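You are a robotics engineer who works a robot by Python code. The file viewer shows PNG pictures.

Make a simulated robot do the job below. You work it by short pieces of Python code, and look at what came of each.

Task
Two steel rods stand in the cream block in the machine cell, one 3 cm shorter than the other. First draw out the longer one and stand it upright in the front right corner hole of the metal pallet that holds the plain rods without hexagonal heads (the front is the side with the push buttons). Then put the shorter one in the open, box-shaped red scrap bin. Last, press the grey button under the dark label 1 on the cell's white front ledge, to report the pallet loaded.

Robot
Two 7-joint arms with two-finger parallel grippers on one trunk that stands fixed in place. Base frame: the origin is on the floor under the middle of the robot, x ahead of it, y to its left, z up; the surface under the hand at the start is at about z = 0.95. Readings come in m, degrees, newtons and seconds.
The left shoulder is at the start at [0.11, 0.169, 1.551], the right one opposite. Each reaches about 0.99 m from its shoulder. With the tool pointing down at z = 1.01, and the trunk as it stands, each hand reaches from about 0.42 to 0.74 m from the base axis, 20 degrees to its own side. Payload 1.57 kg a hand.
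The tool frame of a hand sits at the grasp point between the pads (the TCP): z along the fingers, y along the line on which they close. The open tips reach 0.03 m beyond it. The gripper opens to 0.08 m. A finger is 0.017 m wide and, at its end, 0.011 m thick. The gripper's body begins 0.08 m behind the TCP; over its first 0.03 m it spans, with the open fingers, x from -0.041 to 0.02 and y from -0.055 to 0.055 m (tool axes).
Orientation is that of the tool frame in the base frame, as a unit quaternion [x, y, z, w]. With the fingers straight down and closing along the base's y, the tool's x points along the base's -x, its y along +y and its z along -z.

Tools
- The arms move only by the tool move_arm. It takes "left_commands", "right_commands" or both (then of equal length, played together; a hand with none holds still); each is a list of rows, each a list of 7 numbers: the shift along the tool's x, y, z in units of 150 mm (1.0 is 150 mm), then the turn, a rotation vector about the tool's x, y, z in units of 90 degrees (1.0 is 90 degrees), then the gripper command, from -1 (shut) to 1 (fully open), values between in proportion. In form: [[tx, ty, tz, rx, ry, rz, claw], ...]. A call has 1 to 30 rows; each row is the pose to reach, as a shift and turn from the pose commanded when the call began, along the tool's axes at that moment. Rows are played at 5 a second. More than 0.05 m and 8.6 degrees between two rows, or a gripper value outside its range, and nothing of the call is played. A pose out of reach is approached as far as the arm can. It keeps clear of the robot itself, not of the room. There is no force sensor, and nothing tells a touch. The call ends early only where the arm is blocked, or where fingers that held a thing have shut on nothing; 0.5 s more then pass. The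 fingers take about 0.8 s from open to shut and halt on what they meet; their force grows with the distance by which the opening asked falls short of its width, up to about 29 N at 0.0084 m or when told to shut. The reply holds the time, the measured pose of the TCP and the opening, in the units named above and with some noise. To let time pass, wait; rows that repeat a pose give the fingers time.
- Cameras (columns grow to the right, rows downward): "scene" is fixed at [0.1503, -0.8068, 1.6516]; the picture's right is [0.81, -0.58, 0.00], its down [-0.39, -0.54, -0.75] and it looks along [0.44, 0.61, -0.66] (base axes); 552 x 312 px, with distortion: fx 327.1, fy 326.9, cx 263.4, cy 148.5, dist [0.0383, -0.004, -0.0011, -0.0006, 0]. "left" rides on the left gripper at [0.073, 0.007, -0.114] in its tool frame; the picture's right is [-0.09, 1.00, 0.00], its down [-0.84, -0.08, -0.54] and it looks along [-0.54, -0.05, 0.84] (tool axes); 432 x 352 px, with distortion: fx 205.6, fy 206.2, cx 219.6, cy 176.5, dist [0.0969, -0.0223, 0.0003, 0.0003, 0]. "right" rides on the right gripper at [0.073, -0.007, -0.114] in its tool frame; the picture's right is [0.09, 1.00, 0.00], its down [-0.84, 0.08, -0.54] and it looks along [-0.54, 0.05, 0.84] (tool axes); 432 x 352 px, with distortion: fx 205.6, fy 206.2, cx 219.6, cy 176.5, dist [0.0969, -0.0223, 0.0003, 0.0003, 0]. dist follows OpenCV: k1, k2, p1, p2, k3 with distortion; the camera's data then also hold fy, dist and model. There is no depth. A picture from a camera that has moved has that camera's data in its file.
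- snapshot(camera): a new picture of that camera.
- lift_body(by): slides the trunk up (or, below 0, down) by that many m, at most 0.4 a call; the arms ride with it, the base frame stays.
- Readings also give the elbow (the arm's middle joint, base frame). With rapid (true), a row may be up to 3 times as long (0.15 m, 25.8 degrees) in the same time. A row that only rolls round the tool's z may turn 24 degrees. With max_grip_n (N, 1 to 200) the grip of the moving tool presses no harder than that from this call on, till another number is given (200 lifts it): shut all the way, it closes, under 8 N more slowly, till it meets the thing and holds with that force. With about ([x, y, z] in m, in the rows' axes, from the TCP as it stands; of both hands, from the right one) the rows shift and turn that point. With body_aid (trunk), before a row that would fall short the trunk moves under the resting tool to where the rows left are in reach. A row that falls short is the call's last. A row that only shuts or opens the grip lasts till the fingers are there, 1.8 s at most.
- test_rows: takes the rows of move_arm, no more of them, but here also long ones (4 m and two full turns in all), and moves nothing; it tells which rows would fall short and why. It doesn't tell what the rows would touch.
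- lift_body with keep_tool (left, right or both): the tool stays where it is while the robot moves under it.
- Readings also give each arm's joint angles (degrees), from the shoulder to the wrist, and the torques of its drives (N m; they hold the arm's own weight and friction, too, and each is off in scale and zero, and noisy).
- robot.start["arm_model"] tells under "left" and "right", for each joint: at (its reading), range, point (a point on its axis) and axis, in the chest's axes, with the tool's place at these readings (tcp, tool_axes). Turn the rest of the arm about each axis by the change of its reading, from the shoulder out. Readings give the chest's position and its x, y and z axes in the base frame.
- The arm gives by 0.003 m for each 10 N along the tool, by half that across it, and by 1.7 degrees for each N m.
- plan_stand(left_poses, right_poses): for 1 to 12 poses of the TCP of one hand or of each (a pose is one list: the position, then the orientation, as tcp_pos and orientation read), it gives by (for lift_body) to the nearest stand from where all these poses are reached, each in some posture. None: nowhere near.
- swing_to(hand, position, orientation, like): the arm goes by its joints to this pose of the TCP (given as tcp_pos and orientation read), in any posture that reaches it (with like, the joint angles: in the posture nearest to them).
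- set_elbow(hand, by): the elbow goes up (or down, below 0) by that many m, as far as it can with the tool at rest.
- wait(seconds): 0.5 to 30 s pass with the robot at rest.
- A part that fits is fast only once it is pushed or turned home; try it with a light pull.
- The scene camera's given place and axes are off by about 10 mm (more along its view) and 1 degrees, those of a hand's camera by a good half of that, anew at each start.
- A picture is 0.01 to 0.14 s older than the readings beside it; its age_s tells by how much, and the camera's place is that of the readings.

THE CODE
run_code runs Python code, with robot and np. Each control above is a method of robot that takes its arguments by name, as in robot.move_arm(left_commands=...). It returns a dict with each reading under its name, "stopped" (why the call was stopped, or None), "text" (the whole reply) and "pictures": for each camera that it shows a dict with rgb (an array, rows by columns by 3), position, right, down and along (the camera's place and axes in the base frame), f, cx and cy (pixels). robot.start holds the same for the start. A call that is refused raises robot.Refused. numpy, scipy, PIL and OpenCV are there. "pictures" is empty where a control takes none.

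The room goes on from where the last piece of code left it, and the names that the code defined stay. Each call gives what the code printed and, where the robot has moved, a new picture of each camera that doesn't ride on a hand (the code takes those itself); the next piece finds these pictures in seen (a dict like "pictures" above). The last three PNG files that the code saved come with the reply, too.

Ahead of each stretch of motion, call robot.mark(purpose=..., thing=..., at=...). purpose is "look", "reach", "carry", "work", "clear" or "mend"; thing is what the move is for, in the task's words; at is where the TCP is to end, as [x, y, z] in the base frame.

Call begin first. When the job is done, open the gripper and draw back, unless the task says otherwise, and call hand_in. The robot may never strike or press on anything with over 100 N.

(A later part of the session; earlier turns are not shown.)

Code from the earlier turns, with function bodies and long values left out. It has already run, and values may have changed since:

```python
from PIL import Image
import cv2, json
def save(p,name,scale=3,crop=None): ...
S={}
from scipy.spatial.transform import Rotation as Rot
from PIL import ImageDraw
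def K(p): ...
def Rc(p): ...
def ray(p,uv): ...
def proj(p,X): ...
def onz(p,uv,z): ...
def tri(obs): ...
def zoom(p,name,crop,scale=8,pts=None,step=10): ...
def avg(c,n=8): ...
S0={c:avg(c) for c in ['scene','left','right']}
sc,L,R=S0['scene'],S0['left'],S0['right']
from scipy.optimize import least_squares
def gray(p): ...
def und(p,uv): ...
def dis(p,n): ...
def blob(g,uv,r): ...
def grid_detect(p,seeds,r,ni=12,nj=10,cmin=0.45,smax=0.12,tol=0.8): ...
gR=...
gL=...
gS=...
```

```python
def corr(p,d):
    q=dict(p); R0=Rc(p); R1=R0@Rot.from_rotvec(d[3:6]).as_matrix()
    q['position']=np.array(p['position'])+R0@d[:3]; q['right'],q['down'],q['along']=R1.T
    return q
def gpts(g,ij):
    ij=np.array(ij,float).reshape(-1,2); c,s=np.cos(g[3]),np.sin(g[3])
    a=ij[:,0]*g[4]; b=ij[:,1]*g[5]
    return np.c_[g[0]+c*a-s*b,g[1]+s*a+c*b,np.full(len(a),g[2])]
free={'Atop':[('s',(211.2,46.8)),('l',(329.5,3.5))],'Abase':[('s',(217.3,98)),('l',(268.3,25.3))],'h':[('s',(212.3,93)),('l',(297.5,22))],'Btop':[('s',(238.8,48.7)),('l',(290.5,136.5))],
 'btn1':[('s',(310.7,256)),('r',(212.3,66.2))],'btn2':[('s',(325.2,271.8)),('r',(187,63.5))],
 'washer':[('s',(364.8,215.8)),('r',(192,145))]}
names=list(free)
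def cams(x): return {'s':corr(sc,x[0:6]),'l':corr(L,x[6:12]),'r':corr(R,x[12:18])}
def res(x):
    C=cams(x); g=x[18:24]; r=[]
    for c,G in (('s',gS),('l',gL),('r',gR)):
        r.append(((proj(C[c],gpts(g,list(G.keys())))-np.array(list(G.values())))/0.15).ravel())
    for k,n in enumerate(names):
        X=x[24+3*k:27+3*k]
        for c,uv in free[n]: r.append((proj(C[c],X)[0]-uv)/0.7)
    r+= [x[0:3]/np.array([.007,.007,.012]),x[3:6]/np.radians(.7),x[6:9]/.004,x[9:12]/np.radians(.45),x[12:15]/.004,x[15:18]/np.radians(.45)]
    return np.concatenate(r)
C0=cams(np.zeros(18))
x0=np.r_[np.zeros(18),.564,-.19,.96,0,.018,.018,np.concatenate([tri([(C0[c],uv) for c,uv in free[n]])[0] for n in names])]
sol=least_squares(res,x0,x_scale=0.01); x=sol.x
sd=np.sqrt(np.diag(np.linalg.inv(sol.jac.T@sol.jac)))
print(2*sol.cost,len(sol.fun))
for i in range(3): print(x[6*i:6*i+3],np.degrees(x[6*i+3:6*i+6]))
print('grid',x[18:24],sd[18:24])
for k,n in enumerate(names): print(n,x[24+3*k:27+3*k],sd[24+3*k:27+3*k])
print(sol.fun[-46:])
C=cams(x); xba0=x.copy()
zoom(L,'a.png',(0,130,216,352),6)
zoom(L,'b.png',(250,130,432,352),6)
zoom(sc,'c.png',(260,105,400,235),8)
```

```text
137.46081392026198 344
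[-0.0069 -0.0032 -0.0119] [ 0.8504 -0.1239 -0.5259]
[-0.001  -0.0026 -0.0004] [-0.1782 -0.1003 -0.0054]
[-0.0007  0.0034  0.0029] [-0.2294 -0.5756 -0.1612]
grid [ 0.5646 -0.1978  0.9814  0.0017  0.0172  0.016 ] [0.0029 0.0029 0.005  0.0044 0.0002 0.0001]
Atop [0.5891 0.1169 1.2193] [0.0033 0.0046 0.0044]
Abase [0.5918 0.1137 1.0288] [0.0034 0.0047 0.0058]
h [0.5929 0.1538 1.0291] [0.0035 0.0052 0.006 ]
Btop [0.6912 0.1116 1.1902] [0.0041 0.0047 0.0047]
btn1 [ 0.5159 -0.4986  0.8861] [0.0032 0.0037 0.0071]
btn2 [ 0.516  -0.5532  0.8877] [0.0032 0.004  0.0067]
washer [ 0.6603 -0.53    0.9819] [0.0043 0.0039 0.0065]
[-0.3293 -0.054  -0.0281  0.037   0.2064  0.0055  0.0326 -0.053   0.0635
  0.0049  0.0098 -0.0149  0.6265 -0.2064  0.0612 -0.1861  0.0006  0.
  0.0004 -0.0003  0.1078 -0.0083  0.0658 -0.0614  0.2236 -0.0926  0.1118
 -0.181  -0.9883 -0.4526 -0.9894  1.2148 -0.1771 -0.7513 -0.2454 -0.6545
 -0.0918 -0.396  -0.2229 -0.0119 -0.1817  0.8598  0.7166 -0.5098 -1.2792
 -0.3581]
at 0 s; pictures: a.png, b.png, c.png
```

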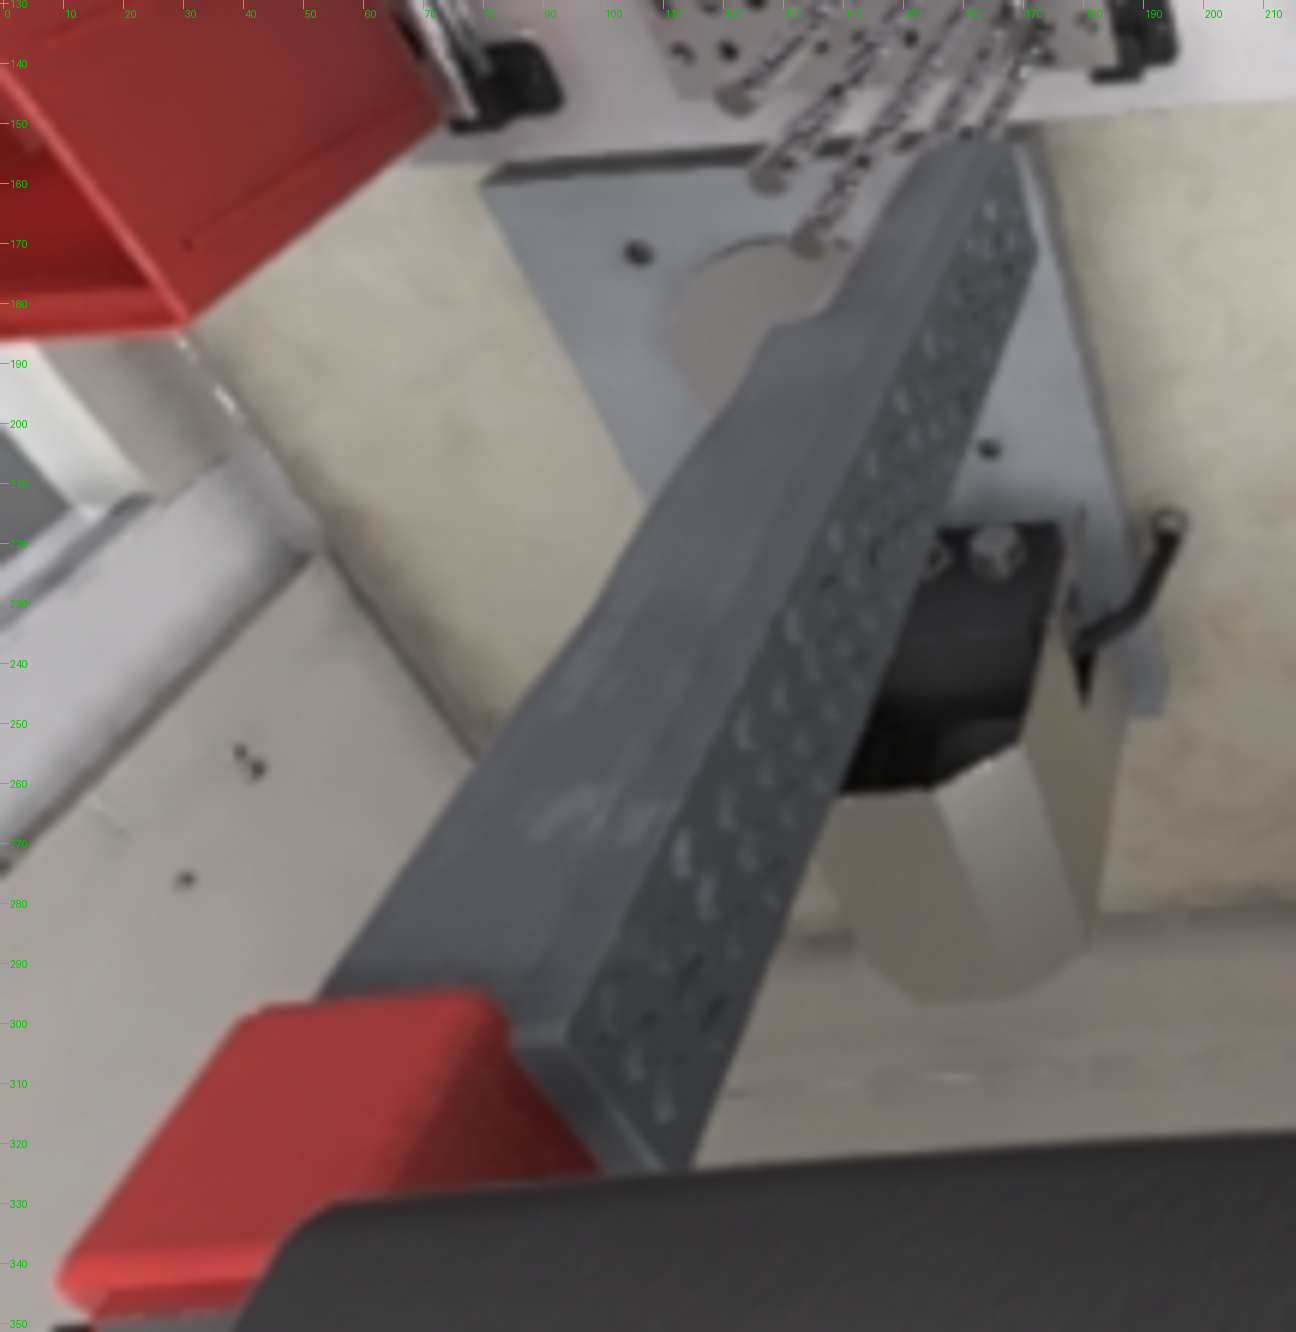

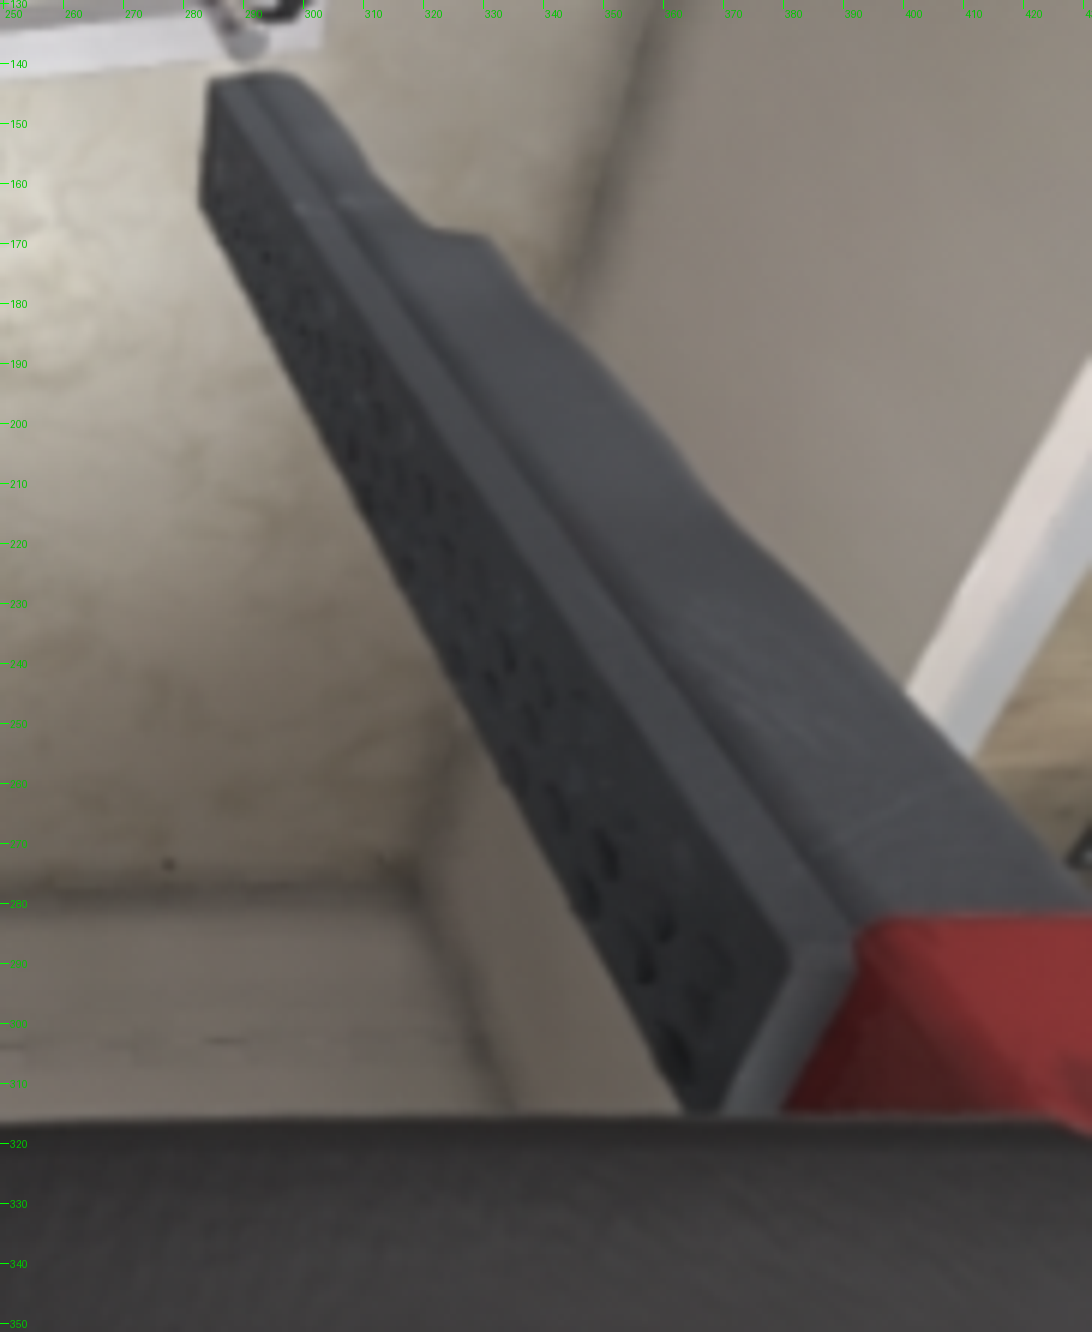

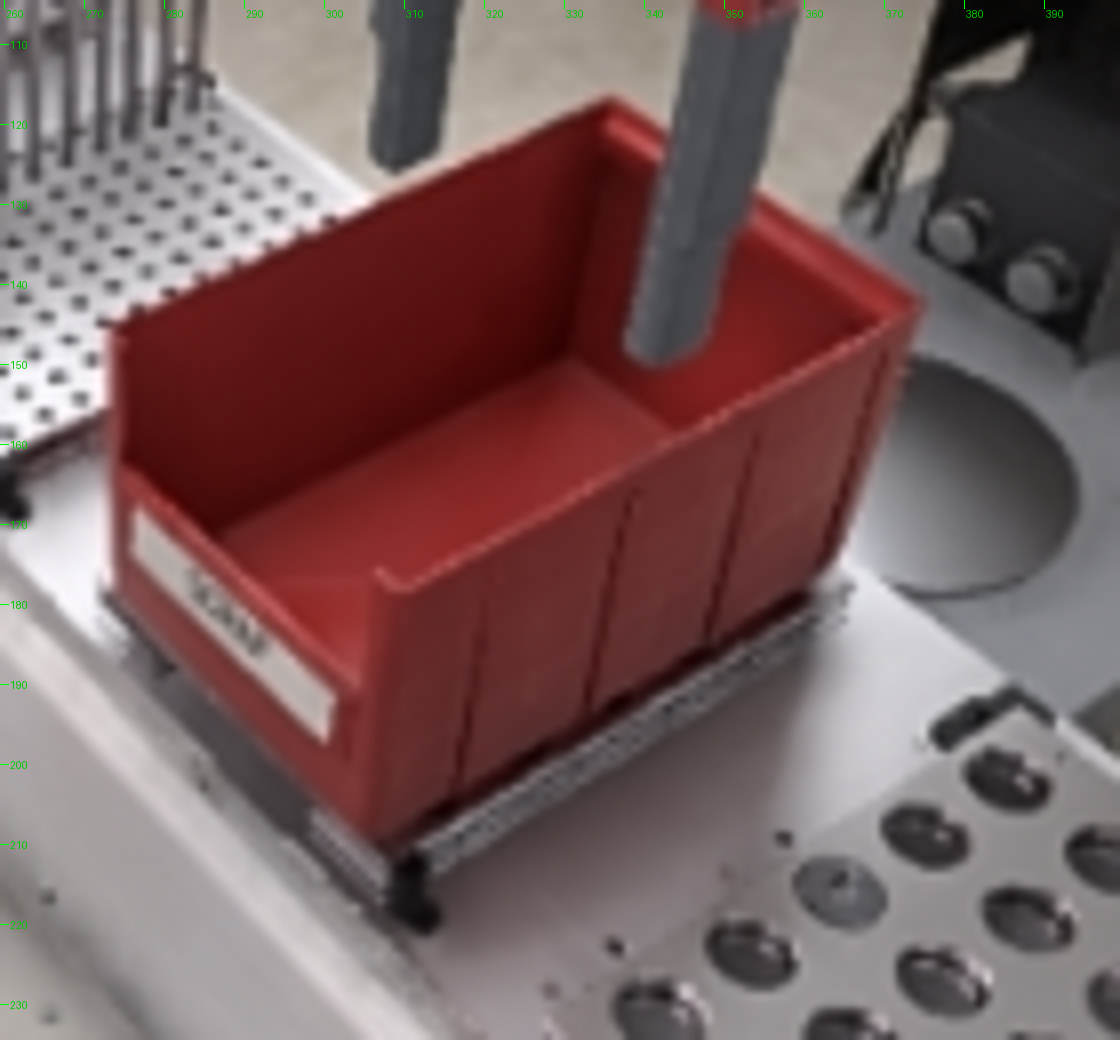

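```python
print('bin BL top',tri([(C['s'],(335.7,116.3)),(C['l'],(31.5,184)),(C['r'],(305.5,232))]))
print('bin BR top',tri([(C['s'],(374.8,142)),(C['r'],(232,227))]))
print('bin FL top',tri([(C['s'],(272.8,145)),(C['r'],(358,118.5))]))
print('bin FR top',tri([(C['s'],(309,178.5)),(C['r'],(253,110.5))]))
print('bin floor BL',tri([(C['s'],(331,149)),(C['r'],(286.5,193.5))]))
print('bin front lip L',tri([(C['s'],(275,163)),(C['r'],(331,108))]))
print('plain rod top (1,9)',tri([(C['l'],(95,17.8)),(C['s'],(237,78.5))]))
print('plain rod top (9,8)',tri([(C['l'],(134.2,170)),(C['s'],(276.6,67))]))
print('hex top',tri([(C['l'],(203.7,13)),(C['s'],(223,66.5))]))
for uv in [(267.3,52.7),(266.3,77),(265.5,97.7),(264.9,117.2),(294.6,49.2),(292,73.6),(289.8,95.4),(287.7,114.5),(268.3,25.3)]: print(onz(C['l'],uv,1.029))
st=robot.start
def T(r,h): return np.array(r[h+'_tcp_pos']),Rot.from_quat(r[h+'_orientation'])
p,q=T(st,'left')
pads=np.array([[.0085,-.04,.03],[-.0085,-.04,.03],[.0085,.04,.03],[-.0085,.04,.03]])
print(proj(L,p+q.apply(pads)));print(proj(C['l'],p+q.apply(pads)))
DOWN=Rot.from_quat([0,1,0,0])
cmd={'left':(np.array(st['left_tcp_pos']),DOWN),'right':(np.array(st['right_tcp_pos']),DOWN)}
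def row(base,p,q,w):
    p0,q0=base
    return list(q0.inv().apply(np.array(p)-p0)/.15)+list((q0.inv()*q).as_rotvec()/(np.pi/2))+[float(np.clip(w/.04-1,-1,1))]
way=[(.59,.115,1.287),(.59,.115,1.2),(.59,.115,1.27),(.52,.07,1.27),(.52,-.12,1.27),(.565,-.198,1.23),(.565,-.198,1.18),(.565,-.198,1.26),(.69,.112,1.25),(.69,.112,1.17),(.69,.112,1.24),(.69,.112,1.4)]
r=robot.test_rows(left_commands=[row(cmd['left'],w,DOWN,.08) for w in way]); print(r['text'])
```

```text
bin BL top (array([ 0.774 , -0.2838,  1.106 ]), [np.float64(0.0005809993017235978), np.float64(0.0010066608104412002), np.float64(0.0008200818149515165)])
bin BR top (array([ 0.7693, -0.4329,  1.1112]), [np.float64(0.0008136803080258102), np.float64(0.0008136803080256946)])
bin FL top (array([ 0.5422, -0.286 ,  1.108 ]), [np.float64(0.0002572449103073142), np.float64(0.000257244910307404)])
bin FR top (array([ 0.5427, -0.4304,  1.1037]), [np.float64(0.00022312434195098177), np.float64(0.000223124341951003)])
bin floor BL (array([ 0.7747, -0.2877,  0.9802]), [np.float64(0.0008018270159615163), np.float64(0.0008018270159613652)])
bin front lip L (array([ 0.5438, -0.2966,  1.0501]), [np.float64(1.4154418991847245e-05), np.float64(1.4154418991830326e-05)])
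plain rod top (1,9) (array([ 0.5792, -0.054 ,  1.1863]), [np.float64(0.000383965133347383), np.float64(0.0003839651333473832)])
plain rod top (9,8) (array([ 0.7159, -0.0679,  1.1903]), [np.float64(0.0005523761386791107), np.float64(0.0005523761386790072)])
hex top (array([0.5823, 0.0328, 1.1877]), [np.float64(3.1343658760908875e-05), np.float64(3.134365876095234e-05)])
[0.6238 0.1139 1.029 ]
[0.6562 0.1139 1.029 ]
[0.6874 0.114  1.029 ]
[0.7203 0.1142 1.029 ]
[0.6241 0.154  1.029 ]
[0.6559 0.154  1.029 ]
[0.6882 0.1542 1.029 ]
[0.7198 0.1539 1.029 ]
[0.5919 0.1136 1.029 ]
[[166.5875 145.9127]
 [171.5952 165.4246]
 [273.1412 136.6039]
 [271.9776 157.1728]]
[[168.4076 148.8099]
 [173.3145 168.0629]
 [274.7578 139.5754]
 [273.5185 159.9045]]
left hand would fall short: row 1, 2, 3, 4, 5, 6, 12 (row 1: joint 2, 3, 6 at its end (1 is at the shoulder); short by 0.037 m and 0.0 degrees; no clear posture reaches the last pose from here; it does with the tool turned by [21.0, -21.0, 0.0] degrees about the base axes; with body_aid the robot looks for a place from which the rows are in reach)
at 0 s; pictures: scene
```

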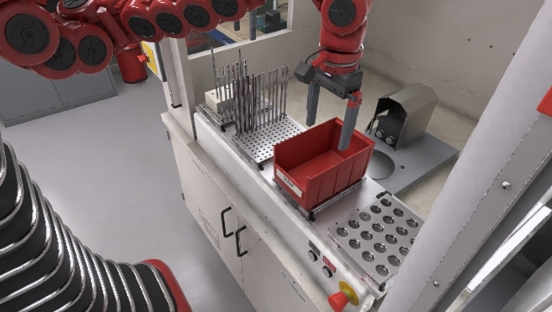

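```python
AM=st['arm_model']; CH=np.array(st['chest position']); CA=np.array(st['chest axes']).T
def rv(v):
    a=np.linalg.norm(v)
    if a<1e-12: return np.eye(3)
    k=v/a; Kx=np.array([[0,-k[2],k[1]],[k[2],0,-k[0]],[-k[1],k[0],0]])
    return np.eye(3)+np.sin(a)*Kx+(1-np.cos(a))*Kx@Kx
def fk(h,qd,dz=0):
    m=AM[h]; Rm=np.eye(3); t=np.zeros(3); pts=[]
    for i in range(7):
        P=np.array(m['point'][i]); pts.append(CA@(Rm@P+t)+CH+[0,0,dz])
        Ri=rv(np.array(m['axis'][i])*np.radians(qd[i]-m['at'][i]))
        t=t+Rm@(P-Ri@P); Rm=Rm@Ri
    return CA@(Rm@np.array(m['tcp'])+t)+CH+[0,0,dz], CA@Rm@np.array(m['tool_axes']).T, np.array(pts)
print(fk('left',AM['left']['at']))
from scipy.optimize import minimize
def ikm(h,p,q,q0=None,dz=0,n=3):
    # max-margin IK (margin in geometric degrees)
    m=AM[h]; lo,hi=np.array(m['range']).T; mult=np.linalg.norm(m['axis'],axis=1); Rq=q.as_matrix(); best=None
    rng=np.random.default_rng(0)
    for k in range(n):
        s=np.array(m['at'] if q0 is None else q0,float)+(rng.normal(size=7)*20/mult if k else 0)
        def eq(x):
            P,Rr,_=fk(h,x[:7]*50,dz); return np.r_[(P-p)*3,Rot.from_matrix(Rr@Rq.T).as_rotvec()]
        r=minimize(lambda x:-x[7],np.r_[s/50,0],method='SLSQP',constraints=[{'type':'eq','fun':eq},{'type':'ineq','fun':lambda x:np.r_[(x[:7]-lo/50)*mult-x[7],(hi/50-x[:7])*mult-x[7]]}],options={'maxiter':60})
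        if np.abs(eq(r.x)).max()<1e-3 and (best is None or r.x[7]*50>best[0]): best=(r.x[7]*50,r.x[:7]*50)
    return best
def ori(tilt,yaw=0,roll=0):
    return Rot.from_euler('z',yaw,degrees=True)*Rot.from_euler('y',-tilt,degrees=True)*DOWN*Rot.from_euler('z',roll,degrees=True)
print(ori(20).apply([0,0,1]))
import time; t=time.time()
for w in [(.59,.115,1.2),(.59,.115,1.28),(.53,.06,1.28),(.53,-.06,1.28),(.565,-.198,1.24),(.565,-.198,1.18),(.69,.112,1.25)]:
    print(w,[(tl,np.round((ikm('left',np.array(w),ori(tl),n=1) or [np.nan])[0],1)) for tl in (0,10,20,30,45,60,90)])
print(time.time()-t)
```

```text
(array([0.6685, 0.0386, 1.2905]), array([[-1.    , -0.    ,  0.0019],
       [ 0.    ,  1.    , -0.0007],
       [-0.0019, -0.0007, -1.    ]]), array([[0.1096, 0.1689, 1.5518],
       [0.1921, 0.1986, 1.4009],
       [0.2997, 0.2156, 1.4321],
       [0.4976, 0.1255, 1.5051],
       [0.5424, 0.1028, 1.5333],
       [0.6681, 0.0388, 1.5055],
       [0.6682, 0.0387, 1.4455]]))
[ 0.342   0.     -0.9397]
(0.59, 0.115, 1.2) [(0, np.float64(-6.0)), (10, np.float64(-7.9)), (20, np.float64(-9.7)), (30, np.float64(-34.4)), (45, np.float64(-48.9)), (60, np.float64(-14.3)), (90, np.float64(-1.4))]
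(0.59, 0.115, 1.28) [(0, np.float64(-5.7)), (10, np.float64(-15.5)), (20, np.float64(-21.6)), (30, np.float64(-36.5)), (45, np.float64(-55.9)), (60, np.float64(-22.4)), (90, np.float64(-10.8))]
(0.53, 0.06, 1.28) [(0, np.float64(-16.1)), (10, np.float64(-24.2)), (20, np.float64(-24.9)), (30, np.float64(-49.9)), (45, np.float64(-65.9)), (60, np.float64(-29.4)), (90, np.float64(-123.6))]
(0.53, -0.06, 1.28) [(0, np.float64(-6.9)), (10, np.float64(-19.6)), (20, np.float64(-20.9)), (30, np.float64(-19.4)), (45, np.float64(-28.1)), (60, np.float64(-28.2)), (90, np.float64(-14.8))]
(0.565, -0.198, 1.24) [(0, np.float64(8.5)), (10, np.float64(9.5)), (20, np.float64(3.1)), (30, np.float64(-4.1)), (45, np.float64(-9.4)), (60, np.float64(2.0)), (90, np.float64(nan))]
(0.565, -0.198, 1.18) [(0, np.float64(15.7)), (10, np.float64(14.7)), (20, np.float64(8.1)), (30, np.float64(4.1)), (45, np.float64(7.8)), (60, np.float64(nan)), (90, np.float64(nan))]
(0.69, 0.112, 1.25) [(0, np.float64(7.3)), (10, np.float64(9.4)), (20, np.float64(-1.6)), (30, np.float64(-12.5)), (45, np.float64(-11.1)), (60, np.float64(-5.8)), (90, np.float64(7.4))]
2.5364644527435303
at 0 s; pictures: none, as the robot has not moved
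```

```python
def ikd(h,p,d,q0=None,dz=0,n=2):
    m=AM[h]; lo,hi=np.array(m['range']).T; mult=np.linalg.norm(m['axis'],axis=1); best=None
    rng=np.random.default_rng(1); e1=np.cross(d,[0.3,0.9,0.31]); e1/=np.linalg.norm(e1); e2=np.cross(d,e1)
    for k in range(n):
        s=np.array(m['at'] if q0 is None else q0,float)+(rng.normal(size=7)*35/mult if k else 0)
        def eq(x):
            P,Rr,_=fk(h,x[:7]*50,dz); z=Rr[:,2]; return np.r_[(P-p)*3,2*z@e1/(1+z@d+1e-6),2*z@e2/(1+z@d+1e-6)]
        r=minimize(lambda x:-x[7],np.r_[s/50,0],method='SLSQP',constraints=[{'type':'eq','fun':eq},{'type':'ineq','fun':lambda x:np.r_[(x[:7]-lo/50)*mult-x[7],(hi/50-x[:7])*mult-x[7]]}],options={'maxiter':50})
        if np.abs(eq(r.x)).max()<1e-3 and (best is None or r.x[7]*50>best[0]): best=(r.x[7]*50,r.x[:7]*50)
    return best
t=time.time()
for h,w in [('left',(.59,.115,1.19)),('left',(.59,.115,1.25)),('left',(.55,.03,1.25)),('left',(.565,-.198,1.19)),('right',(.59,.115,1.25)),('right',(.54,-.06,1.21)),('right',(.565,-.198,1.19))]:
    print(h,w, np.round(ikd(h,np.array(w),np.array([0,0,-1.]),dz=.025)[0],1))
    for tl in (15,30,50,70,90):
        print('  ',tl,[int(round((ikd(h,np.array(w),ori(tl,yw).apply([0,0,1]),dz=.025,n=1) or [-99])[0])) for yw in range(-180,180,30)])
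print(time.time()-t)
```

```text
left (0.59, 0.115, 1.19) -0.3
   15 [12, 12, 8, 1, -8, -3, -3, -2, -8, 1, 8, 12]
   30 [-2, 10, 18, 8, -7, -24, -12, -4, 2, 7, 12, 3]
   50 [-99, -99, 8, 20, -1, -39, -9, -23, 9, 17, -10, -99]
   70 [-99, -99, -99, 30, 7, -61, -7, -61, -12, 12, -99, -99]
   90 [-99, -99, -99, 14, 21, -99, 5, -99, 10, -19317527105803, -99, -99]
left (0.59, 0.115, 1.25) -7.4
   15 [4, 5, 3, -5, -10, -12, -12, -11, -16, -6, 2, 3]
   30 [-7, 4, 10, -1, -13, -32, -36, -12, -6, -2, 4, -3]
   50 [-99, -99, 5, 10, -17, -49, -18, -18, -1, 8, -11, -99]
   70 [-99, -99, -16, 24, -125, -52, -17, -26, 7, 12, -99, -99]
   90 [-99, -99, -99, 17, -99, -34, -6, -70, 8, -2, -99, -99]
left (0.55, 0.03, 1.25) -10.9
   15 [3, 0, -6, -15, -13, -14, -13, -12, -10, -10, -2, 1]
   30 [3, 6, 3, -14, -28, -43, -40, -13, -6, -2, 3, 2]
   50 [-99, -10, 16, -3, -40, -60, -22, -11, 1, 8, -15, -99]
   70 [-99, -99, 8, 13, -36, -98, -22, -17, 12, 1, -99, -99]
   90 [-99, -99, -6, -99, -81, -85, -50, -99, 9, -15, -99, -99]
left (0.565, -0.198, 1.19) 17.6
   15 [-99, 11, 20, 17, 12, 10, 13, 19, 17, -99, -99, -99]
   30 [-99, -99, 24, 15, 5, 1, 7, 17, 6, -99, -99, -99]
   50 [-99, -99, 25, 22, 0, 10, 24, 22, -99, -99, -99, -99]
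   70 [-99, -99, -99, 28, 23, 12, -99, 16, -99, -99, -99, -99]
   90 [-99, -99, -99, 37, 27, -99, -99, 18, -99, -99, -99, -99]
right (0.59, 0.115, 1.25) 10.4
   15 [-3, -12, -4, 10, 13, 13, 1, -11, -2, 4, 9, 10]
   30 [-99, -99, -99, -99, 16, 7, -10, -22, -18, -1, 11, -99]
   50 [-99, -99, -99, -99, 15, 13, -16, -43, -39, 8, 17, -99]
   70 [-99, -99, -99, -99, -99, 25, -88, -60, -57, 15, 3, -99]
   90 [-99, -99, -99, -99, -99, 32, -99, -84, -99, 13, -99, -99]
right (0.54, -0.06, 1.21) -4.4
   15 [1, 2, -2, -2, -22, -31, -35, -36, -34, -28, -14, -4]
   30 [-99, 10, 13, 4, -5, -37, -45, -47, -43, -31, 15, -99]
   50 [-31, -30, -4, -319, -137, -44, -59, -62, -53, 6, 14, -5]
   70 [-99, -99, -99, -99, -929, -47, -133, -77, -61, -194, -18, -99]
   90 [-99, -99, -99, -46489, -99, -99, -307, -84, -99, -229, -13, -99]
right (0.565, -0.198, 1.19) -0.4
   15 [8, -99, 2, -6, -21, -32, -35, -34, -25, 2, 1, 6]
   30 [9, 14, -99, 4, -24, -42, -47, -45, -34, 16, 12, 13]
   50 [-99, -24, -99, 19, -52, -52, -63, -58, -135, 16, 4, -99]
   70 [-99, -99, -99, 30, -99, -58, -79, -68, 2, 20, -99, -99]
   90 [-99, -99, -99, -1667, -99, -92, -99, -93, -99, 2, -99, -99]
26.079076528549194
at 0 s; pictures: none, as the robot has not moved
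```

```python
def onp(p,uv,ax,val):
    o,d=ray(p,uv); return o+d*(val-o[ax])/d[ax]
def line_x(obs):
    A=[];b=[]
    for p,uv in obs:
        o,d=ray(p,uv); n=np.array([d[2],-d[1]]); n/=np.linalg.norm(n); A.append(n); b.append(n@o[1:])
    return np.linalg.lstsq(np.array(A),np.array(b),rcond=None)[0]
print('sill y,z',line_x([(C['s'],(188,59.5)),(C['s'],(276,35.5)),(C['l'],(401,244)),(C['l'],(431,191))]))
print('ledge end',onp(C['s'],(194,113),0,.525),onp(C['s'],(196,139),0,.525))
for uv in [(184,39),(193,139),(186,143),(169,40),(160,42),(161,114),(176,106)]: print(uv,onp(C['s'],uv,0,.525),onp(C['s'],uv,0,.49),onp(C['s'],uv,1,.2))
zoom(sc,'a.png',(120,0,300,160),7)
zoom(L,'b.png',(300,0,432,290),4)
for w in [(.59,.115,1.17),(.59,.115,1.225),(.565,.075,1.225),(.54,.033,1.225),(.54,-.054,1.22),(.565,-.198,1.18),(.565,-.198,1.14)]:
    print(w)
    for tl in (8,12,16,20,25):
        out=[ikd('left',np.array(w),ori(tl,yw).apply([0,0,1]),dz=.025,n=2) for yw in (150,165,180,195,210,225,240)]
        print('  ',tl,[(int(round(o[0])),round(float(fk('left',o[1])[2][3,1]),2)) if o else None for o in out])
```

```text
sill y,z [0.4672 1.022 ]
ledge end [0.525  0.1911 0.9458] [0.525  0.2159 0.8014]
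(184, 39) [0.525  0.1726 1.2402] [0.49   0.0832 1.2786] [0.5357 0.2    1.2284]
(193, 139) [0.525  0.2511 0.7779] [0.49   0.1546 0.8584] [0.5065 0.2    0.8206]
(186, 143) [0.525  0.3518 0.6869] [0.49   0.2461 0.7757] [0.4747 0.2    0.8144]
(169, 40) [0.525  0.3155 1.1878] [0.49   0.2131 1.2309] [0.4855 0.2    1.2365]
(160, 42) [0.525  0.4219 1.1433] [0.49   0.3098 1.1905] [0.4557 0.2    1.2368]
(161, 114) [0.525  0.6576 0.675 ] [0.49   0.5241 0.7649] [0.405  0.2    0.9831]
(176, 106) [0.525  0.3879 0.8709] [0.49   0.2789 0.9429] [0.4646 0.2    0.9951]
(0.59, 0.115, 1.17)
   8 [(9, 0.16), (9, 0.17), (9, 0.18), (9, 0.19), (9, 0.19), (8, 0.2), (6, 0.2)]
   12 [(12, 0.16), (13, 0.17), (13, 0.18), (13, 0.19), (12, 0.2), (11, 0.21), (9, 0.21)]
   16 [(14, 0.15), (15, 0.16), (15, 0.18), (16, 0.19), (15, 0.21), (14, 0.22), (11, 0.23)]
   20 [(14, 0.13), (14, 0.14), (15, 0.16), (15, 0.19), (16, 0.21), (17, 0.23), (14, 0.24)]
   25 [(15, 0.09), (12, 0.11), (11, 0.13), (14, 0.16), (16, 0.2), (18, 0.24), (17, 0.26)]
(0.59, 0.115, 1.225)
   8 [(2, 0.18), (3, 0.19), (3, 0.19), (3, 0.2), (8, 0.08), (7, 0.08), (-1, 0.22)]
   12 [(6, 0.17), (7, 0.18), (7, 0.19), (7, 0.2), (6, 0.21), (4, 0.22), (2, 0.23)]
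   16 [(6, 0.16), (7, 0.17), (7, 0.18), (8, 0.2), (9, 0.22), (8, 0.23), (7, 0.11)]
   20 [(7, 0.14), (7, 0.15), (7, 0.17), (8, 0.19), (9, 0.22), (10, 0.24), (8, 0.25)]
   25 [(8, 0.1), (7, 0.11), (6, 0.13), (8, 0.17), (9, 0.21), (10, 0.24), (11, 0.26)]
(0.565, 0.075, 1.225)
   8 [(-3, 0.15), (-2, 0.16), (-2, 0.17), (-2, 0.17), (-3, 0.18), (-5, 0.18), (-6, 0.12)]
   12 [(2, 0.15), (3, 0.16), (3, 0.17), (2, 0.18), (1, 0.19), (-1, 0.19), (-4, 0.2)]
   16 [(5, 0.14), (6, 0.15), (6, 0.17), (6, 0.18), (5, 0.19), (2, 0.2), (-2, 0.21)]
   20 [(5, 0.12), (6, 0.13), (6, 0.15), (7, 0.18), (8, 0.2), (5, 0.21), (1, 0.22)]
   25 [(6, 0.09), (7, 0.11), (7, 0.13), (8, 0.17), (9, 0.2), (10, 0.22), (5, 0.23)]
(0.54, 0.033, 1.225)
   8 [(-5, 0.04), (-5, 0.05), (-5, 0.06), (-6, 0.07), (-6, 0.08), (-7, 0.08), (-7, 0.09)]
   12 [(-2, 0.12), (-1, 0.13), (-1, 0.14), (-2, 0.15), (-4, 0.16), (-6, 0.09), (-6, 0.1)]
   16 [(3, 0.11), (3, 0.13), (3, 0.14), (2, 0.15), (0, 0.16), (-3, 0.17), (-5, 0.12)]
   20 [(5, 0.1), (5, 0.11), (6, 0.14), (6, 0.16), (4, 0.17), (0, 0.18), (-4, 0.13)]
   25 [(5, 0.07), (6, 0.09), (6, 0.12), (7, 0.15), (8, 0.18), (4, 0.19), (-1, 0.2)]
(0.54, -0.054, 1.22)
   8 [(4, 0.06), (4, 0.07), (4, 0.07), (3, 0.08), (1, 0.09), (-1, 0.09), (-3, 0.09)]
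   12 [(8, 0.05), (8, 0.06), (8, 0.07), (6, 0.08), (4, 0.09), (2, 0.1), (-2, 0.11)]
   16 [(8, 0.04), (8, 0.05), (9, 0.07), (10, 0.09), (7, 0.1), (4, 0.11), (0, 0.12)]
   20 [(8, 0.01), (8, 0.03), (9, 0.06), (10, 0.08), (11, 0.11), (7, 0.12), (2, 0.13)]
   25 [(6, -0.03), (7, -0.01), (9, 0.04), (10, 0.07), (12, 0.11), (10, 0.13), (5, 0.14)]
(0.565, -0.198, 1.18)
   8 [(4, -0.1), (6, -0.09), (11, -0.08), (16, -0.08), (18, -0.06), (19, -0.05), (20, -0.03)]
   12 [None, None, None, (6, -0.07), (16, -0.06), (19, -0.04), (21, -0.02)]
   16 [None, None, None, None, (10, -0.06), (20, -0.03), (22, -0.01)]
   20 [None, None, None, None, (1, -0.05), (19, -0.03), (22, 0.0)]
   25 [None, None, None, None, None, (16, -0.02), (24, 0.02)]
(0.565, -0.198, 1.14)
   8 [(2, -0.1), (6, -0.09), (12, -0.09), (17, -0.08), (23, -0.07), (24, -0.05), (25, -0.04)]
   12 [None, None, None, (6, -0.07), (18, -0.07), (24, -0.05), (26, -0.03)]
   16 [None, None, None, None, (10, -0.06), (24, -0.04), (26, -0.02)]
   20 [None, None, None, None, None, (21, -0.04), (27, -0.0)]
   25 [None, None, None, None, None, (16, -0.02), (28, 0.01)]
at 0 s; pictures: a.png, b.png
```

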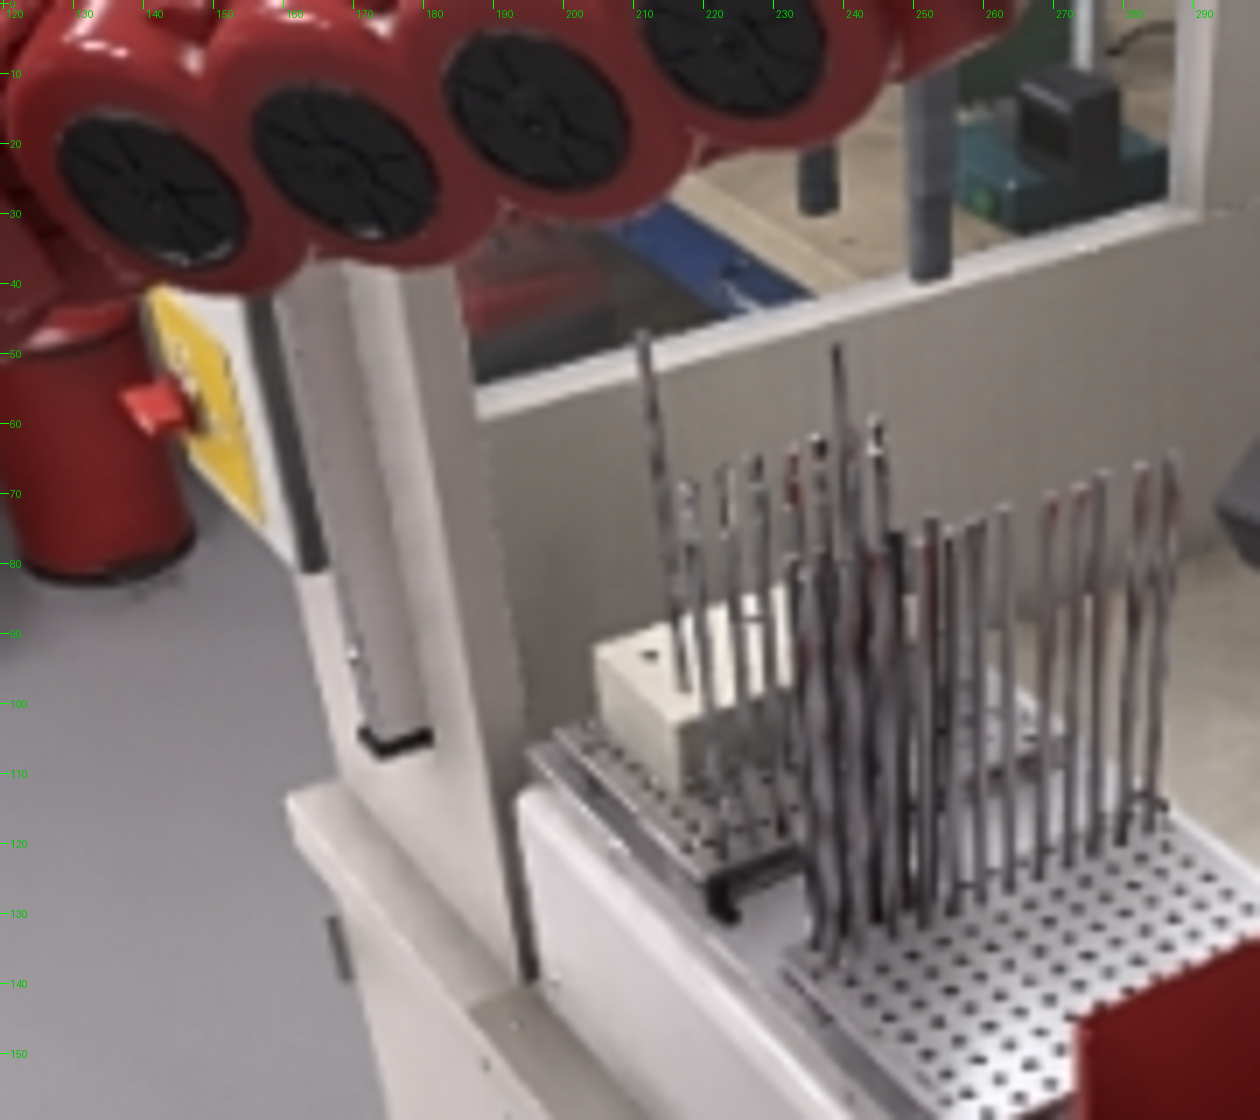

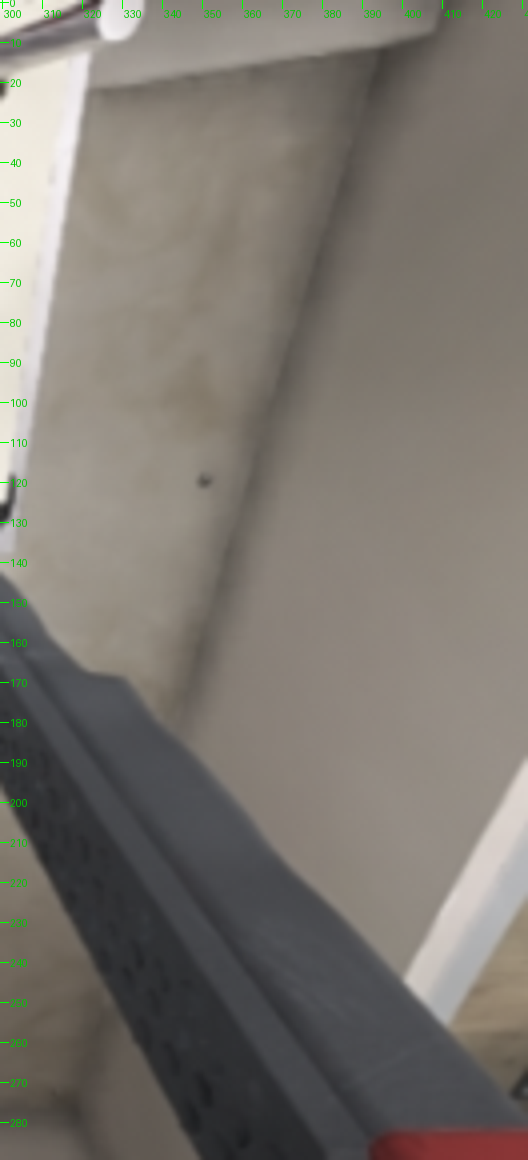

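```python
def build(h):
    m=AM[h]; P=np.array(m['point']); A=np.array(m['axis']); n=np.round(np.linalg.norm(A,axis=1)).astype(int); U=A/np.linalg.norm(A,axis=1)[:,None]
    d=-U[0]*np.sign(U[0][2]); subs=[]; l=0.0577
    for i in range(7):
        dirs=[rv(U[i]*np.radians(m['at'][i])*k)@d for k in range(n[i]+1)]
        pts=[P[i]]
        for k in range(n[i]-1,0,-1): pts.insert(0,pts[0]-l*dirs[k])
        if subs: 
            v=pts[0]-subs[-1][1]; print(i+1,round(v@d,4),round(np.linalg.norm(np.cross(v,d)),4),end=' | ')
        for q_ in pts: subs.append((i,q_,U[i]))
        d=dirs[-1]
    print(d)
    return subs
SUB={h:build(h) for h in ('left','right')}
def fk(h,qd,dz=0):
    m=AM[h]; Rm=np.eye(3); t=np.zeros(3); pts=[]; last=-1
    for i,P,U in SUB[h]:
        pts.append(Rm@P+t)
        if i!=last: Ri=rv(U*np.radians(qd[i]-m['at'][i])); last=i
        t=t+Rm@(P-Ri@P); Rm=Rm@Ri
    o=CH+[0,0,dz]
    return CA@(Rm@np.array(m['tcp'])+t)+o, CA@Rm@np.array(m['tool_axes']).T, np.array(pts)@CA.T+o
pl=fk('left',AM['left']['at'])[2]; pr=fk('right',AM['right']['at'])[2]
print(pl)
zoom(sc,'a.png',(0,0,400,160),4,pts=list(proj(C['s'],pl))+list(proj(C['s'],pr[-4:])),step=20)
def boxd(P,lo,hi):
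    return np.linalg.norm(np.maximum(np.maximum(np.array(lo)-P,P-np.array(hi)),0),axis=-1)
def postclear(pts):
    P=np.concatenate([np.linspace(a,b,4) for a,b in zip(pts[:-1],pts[1:])])
    return min(boxd(P,(.505,.2,0),(.545,.5,3)).min(),boxd(P,(.46,.225,0.95),(.51,.27,3)).min())
print('start clear',postclear(pl))
def manifold(h,p,d,dz=0,j3s=range(-36,37,6)):
    m=AM[h]; lo,hi=np.array(m['range']).T; mult=np.linalg.norm(m['axis'],axis=1); out=[]
    for j3 in j3s:
        def f(x):
            P,Rr,_=fk(h,[x[0],x[1],j3,x[2],x[3],x[4],0],dz); return np.r_[(P-p)*3,Rr[:,2]-d]
        az=np.degrees(np.arctan2(p[1]-(.169 if h=='left' else -.169),p[0]-.11))*(1 if h=='left' else -1)
        r=least_squares(f,[az-j3*1.4,33,5,0,-35],method='lm')
        if r.cost<1e-8:
            q_=np.r_[r.x[:2],j3,r.x[2:],0]; mg=(np.minimum(q_-lo,hi-q_)*mult); out.append((q_,mg,postclear(fk(h,q_,dz)[2])))
    return out
for w in [(.6685,.0386,1.29),(.59,.115,1.17),(.59,.115,1.225)]:
    print(w)
    for q_,mg,c in manifold('left',np.array(w),np.array([0,0,-1.])): print(np.round(q_),round(mg.min(),1),round(c,3))
```

```text
2 0.0849 0.0003 | 3 0.0576 0.0001 | 4 0.0572 0.0001 | 5 0.0576 0.0001 | 6 0.0544 0.0002 | 7 0.06 0.0 | [ 0.0053 -0.0016 -1.    ]
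2 0.0849 0.0002 | 3 0.0574 0.0001 | 4 0.0572 0.0001 | 5 0.0576 0.0001 | 6 0.0545 0.0002 | 7 0.06 0.0 | [ 0.0054 -0.0007 -1.    ]
[[0.1096 0.1689 1.5518]
 [0.1093 0.1688 1.4669]
 [0.1408 0.1802 1.4198]
 [0.1921 0.1986 1.4009]
 [0.244  0.2174 1.4171]
 [0.2997 0.2156 1.4321]
 [0.3511 0.1937 1.444 ]
 [0.4017 0.1711 1.4603]
 [0.4506 0.1483 1.4807]
 [0.4976 0.1255 1.5051]
 [0.5424 0.1028 1.5333]
 [0.5846 0.0813 1.5602]
 [0.6352 0.0555 1.5498]
 [0.6681 0.0388 1.5055]
 [0.6682 0.0387 1.4455]]
start clear 0.07076183214750704
(0.6685, 0.0386, 1.29)
[ 14.  33. -18.   8.   6. -43.   0.] -11.4 0.078
[  4.  30. -12.  11.   1. -46.   0.] -19.8 0.095
[ -5.  30.  -6.  13.  -0. -47.   0.] -23.3 0.109
[-13.  29.   0.  13.   0. -47.   0.] -24.3 0.12
[-22.  30.   6.  13.   0. -47.   0.] -23.3 0.131
[-31.  30.  12.  11.  -1. -46.   0.] -19.8 0.143
[-41.  33.  18.   8.  -6. -43.   0.] -11.4 0.158
(0.59, 0.115, 1.17)
[ 25.  17. -36.  20. -61. -45.   0.] -19.4 0.092
[ 17.  17. -30.  22. -58. -47.   0.] -23.8 0.093
[ 10.  18. -24.  23. -52. -48.   0.] -28.2 0.094
[  4.  18. -18.  25. -44. -50.   0.] -32.5 0.093
[ -1.  18. -12.  26. -34. -51.   0.] -36.6 0.092
[ -4.  17.  -6.  26. -19. -52.   0.] -39.9 0.088
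[ -6.  17.   0.  27.   0. -53.   0.] -41.4 0.075
[ -9.  17.   6.  26.  19. -52.   0.] -39.9 0.057
[-12.  18.  12.  26.  34. -51.   0.] -36.6 0.045
[-17.  18.  18.  25.  44. -50.   0.] -32.5 0.038
[-23.  18.  24.  23.  52. -48.   0.] -28.1 0.036
[-30.  17.  30.  22.  58. -47.   0.] -23.8 0.038
[-38.  17.  36.  20.  61. -45.   0.] -19.4 0.044
(0.59, 0.115, 1.225)
[ 27.  20. -36.  20. -56. -48.   0.] -28.1 0.09
[ 18.  20. -30.  22. -55. -50.   0.] -32.0 0.093
[ 10.  20. -24.  23. -52. -51.   0.] -35.9 0.094
[  4.  20. -18.  24. -45. -52.   0.] -39.7 0.094
[ -1.  20. -12.  25. -36. -53.   0.] -43.4 0.093
[ -5.  20.  -6.  26. -22. -55.   0.] -46.8 0.089
[ -6.  20.   0.  26.   0. -55.   0.] -48.6 0.075
[ -8.  20.   6.  26.  22. -55.   0.] -46.8 0.054
[-12.  20.  12.  25.  36. -53.   0.] -43.4 0.041
[-17.  20.  18.  24.  45. -52.   0.] -39.7 0.036
[-23.  20.  24.  23.  52. -51.   0.] -35.8 0.037
[-31.  20.  30.  22.  55. -50.   0.] -32.0 0.041
[-40.  20.  36.  20.  56. -48.   0.] -28.1 0.05
at 0 s; pictures: a.png
```

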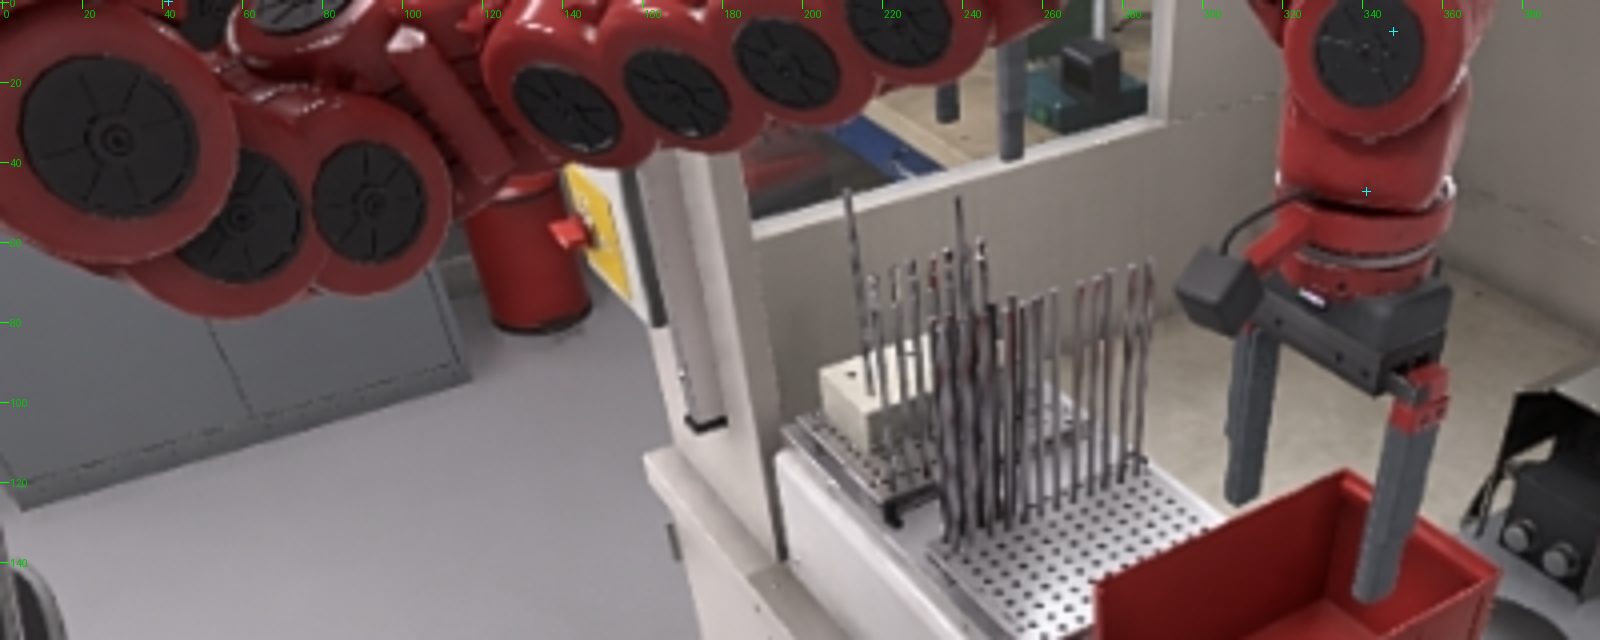

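```python
def ikd(h,p,d,seeds=None,dz=0,clear=0.065):
    m=AM[h]; lo,hi=np.array(m['range']).T; mult=np.linalg.norm(m['axis'],axis=1); best=None
    lo,hi,mult=lo[:6],hi[:6],mult[:6]
    e1=np.cross(d,[0.3,0.9,0.31]); e1/=np.linalg.norm(e1); e2=np.cross(d,e1)
    az=np.degrees(np.arctan2(p[1]-(.169 if h=='left' else -.169),p[0]-.11))*(1 if h=='left' else -1)
    if seeds is None: seeds=[[az+40,32,-28,2,10,-35],[az-40,32,28,2,-10,-35],[az,15,0,20,0,-25]]
    for s in seeds:
        cache={}
        def F(x):
            k=x[:6].tobytes()
            if k not in cache: cache[k]=fk(h,np.r_[x[:6]*50/mult,0],dz)
            return cache[k]
        def eq(x):
            P,Rr,_=F(x); z=Rr[:,2]; return np.r_[(P-p)*3,2*z@e1/(1+z@d+1e-6),2*z@e2/(1+z@d+1e-6)]
        def iq(x): return np.r_[x[:6]-lo*mult/50-x[6],hi*mult/50-x[:6]-x[6],(postclear(F(x)[2])-clear)*5]
        r=minimize(lambda x:-x[6],np.r_[np.array(s[:6])*mult/50,0],jac=lambda x:np.r_[np.zeros(6),-1.],method='SLSQP',constraints=[{'type':'eq','fun':eq},{'type':'ineq','fun':iq}],options={'maxiter':30,'ftol':1e-4})
        if np.abs(eq(r.x)).max()<2e-3 and iq(r.x).min()>-5e-3 and (best is None or r.x[6]*50>best[0]): best=(r.x[6]*50,np.r_[r.x[:6]*50/mult,0])
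    return best
import os; print(os.cpu_count())
t=time.time()
for h,w in [('left',(.59,.115,1.22))]:
    print(h,w, ikd(h,np.array(w),np.array([0,0,-1.]),dz=.025))
    for tl in (15,30,45,60,90):
        print('  ',tl,[int(round((ikd(h,np.array(w),ori(tl,yw).apply([0,0,1]),dz=.025) or [-99])[0])) for yw in range(-180,180,30)])
print(time.time()-t)
```

```text
2
left (0.59, 0.115, 1.22) (np.float64(-16.98929662671497), array([ 43.6066,  18.0901, -44.4946,  14.8854, -54.2489, -44.6631,
         0.    ]))
   15 [3, 1, -99, -99, -99, -99, -5, -5, -9, -16, -2, 5]
   30 [-3, -99, -99, -99, -99, -99, 7, 10, 2, -5, 7, 2]
   45 [-99, -99, -99, -99, -99, -99, -2, 20, 12, 5, -3, -99]
   60 [-99, -99, -99, -99, -99, -99, -9, 18, 20, 17, -99, -99]
   90 [-99, -99, -99, -99, -99, -99, 9, 34, 1, -99, -99, -99]
14.031485080718994
at 0 s; pictures: none, as the robot has not moved
```

```python
t=time.time()
for h,w in [('left',(.59,.115,1.19)),('left',(.59,.115,1.25)),('left',(.54,.033,1.25)),('left',(.54,-.054,1.24)),('left',(.565,-.198,1.2)),('left',(.69,.113,1.22))]:
    print(h,w)
    for tl in (20,30,40,55):
        out=[ikd(h,np.array(w),ori(tl,yw).apply([0,0,1]),dz=0.0) for yw in (-45,-20,0,15,30,45,60)]
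        print('  ',tl,[(int(round(o[0])),int(o[1][2])) if o else None for o in out])
print(time.time()-t)
```

```text
left (0.59, 0.115, 1.19)
   20 [None, None, (-1, -36), (1, -35), (1, -35), (-1, -36), (-4, -38)]
   30 [None, None, (7, -32), (10, -31), (10, -30), (8, -31), (3, -34)]
   40 [None, None, (3, -34), (11, -30), (19, -26), (17, -27), (10, -31)]
   55 [None, None, (-8, -15), (3, -34), (18, -26), (28, -22), (18, -26)]
left (0.59, 0.115, 1.25)
   20 [None, None, (-7, -39), (-6, -38), (-6, -39), (-9, -40), (-13, -42)]
   30 [None, None, (2, -34), (5, -33), (5, -33), (2, -35), (-5, -38)]
   40 [None, None, (4, -33), (12, -30), (15, -28), (12, -30), (4, -34)]
   55 [None, None, (-12, -19), (-1, -29), (16, -28), (24, -23), (14, -28)]
left (0.54, 0.033, 1.25)
   20 [(-14, -43), (-39, -55), (-5, -38), (-4, -38), (-6, -38), (-10, -40), (-15, -43)]
   30 [(-10, -41), (-32, 10), (6, -33), (7, -32), (5, -33), (0, -36), (-9, -40)]
   40 [(7, 32), (-7, 27), (-1, -30), (11, -30), (14, -28), (8, -31), (-3, -37)]
   55 [(-4, 19), (-23, 13), (-13, -15), (2, -26), (20, -25), (19, -26), (5, -33)]
left (0.54, -0.054, 1.24)
   20 [(-5, 38), (-6, -38), (-5, -38), (-6, -38), (-9, -40), (-14, -43), (-14, 43)]
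   30 [(-5, 24), (3, -34), (6, -32), (5, -33), (1, -35), (-7, -39), (-10, 40)]
   40 [(10, 31), (5, -33), (16, -28), (15, -28), (10, -31), (0, -36), (-6, 38)]
   55 [(-3, 25), (-10, -19), (7, -32), (23, -24), (22, -25), (9, -31), (1, 35)]
left (0.565, -0.198, 1.2)
   20 [(2, 34), (3, -34), (3, 34), (8, 32), (15, 28), (16, 22), (13, 13)]
   30 [(9, 31), (10, -30), (9, -31), (5, 33), (14, 28), (18, 21), (12, 3)]
   40 [(17, 27), (19, -26), (18, -26), (13, -29), (15, 28), (20, 18), None]
   55 [(24, 23), (31, -20), (32, -19), (24, -23), (19, 26), (20, 12), None]
left (0.69, 0.113, 1.22)
   20 [None, (-16, 44), (0, -36), (0, -35), (1, 35), (6, 33), (13, 29)]
   30 [None, None, (6, -32), (8, -32), (7, -32), (3, -34), (11, 30)]
   40 [None, None, (14, -28), (17, -27), (17, -27), (12, -29), (11, 30)]
   55 [None, None, (22, -24), (30, -20), (31, -20), (25, -23), (14, 28)]
23.29343271255493
at 0 s; pictures: none, as the robot has not moved
```

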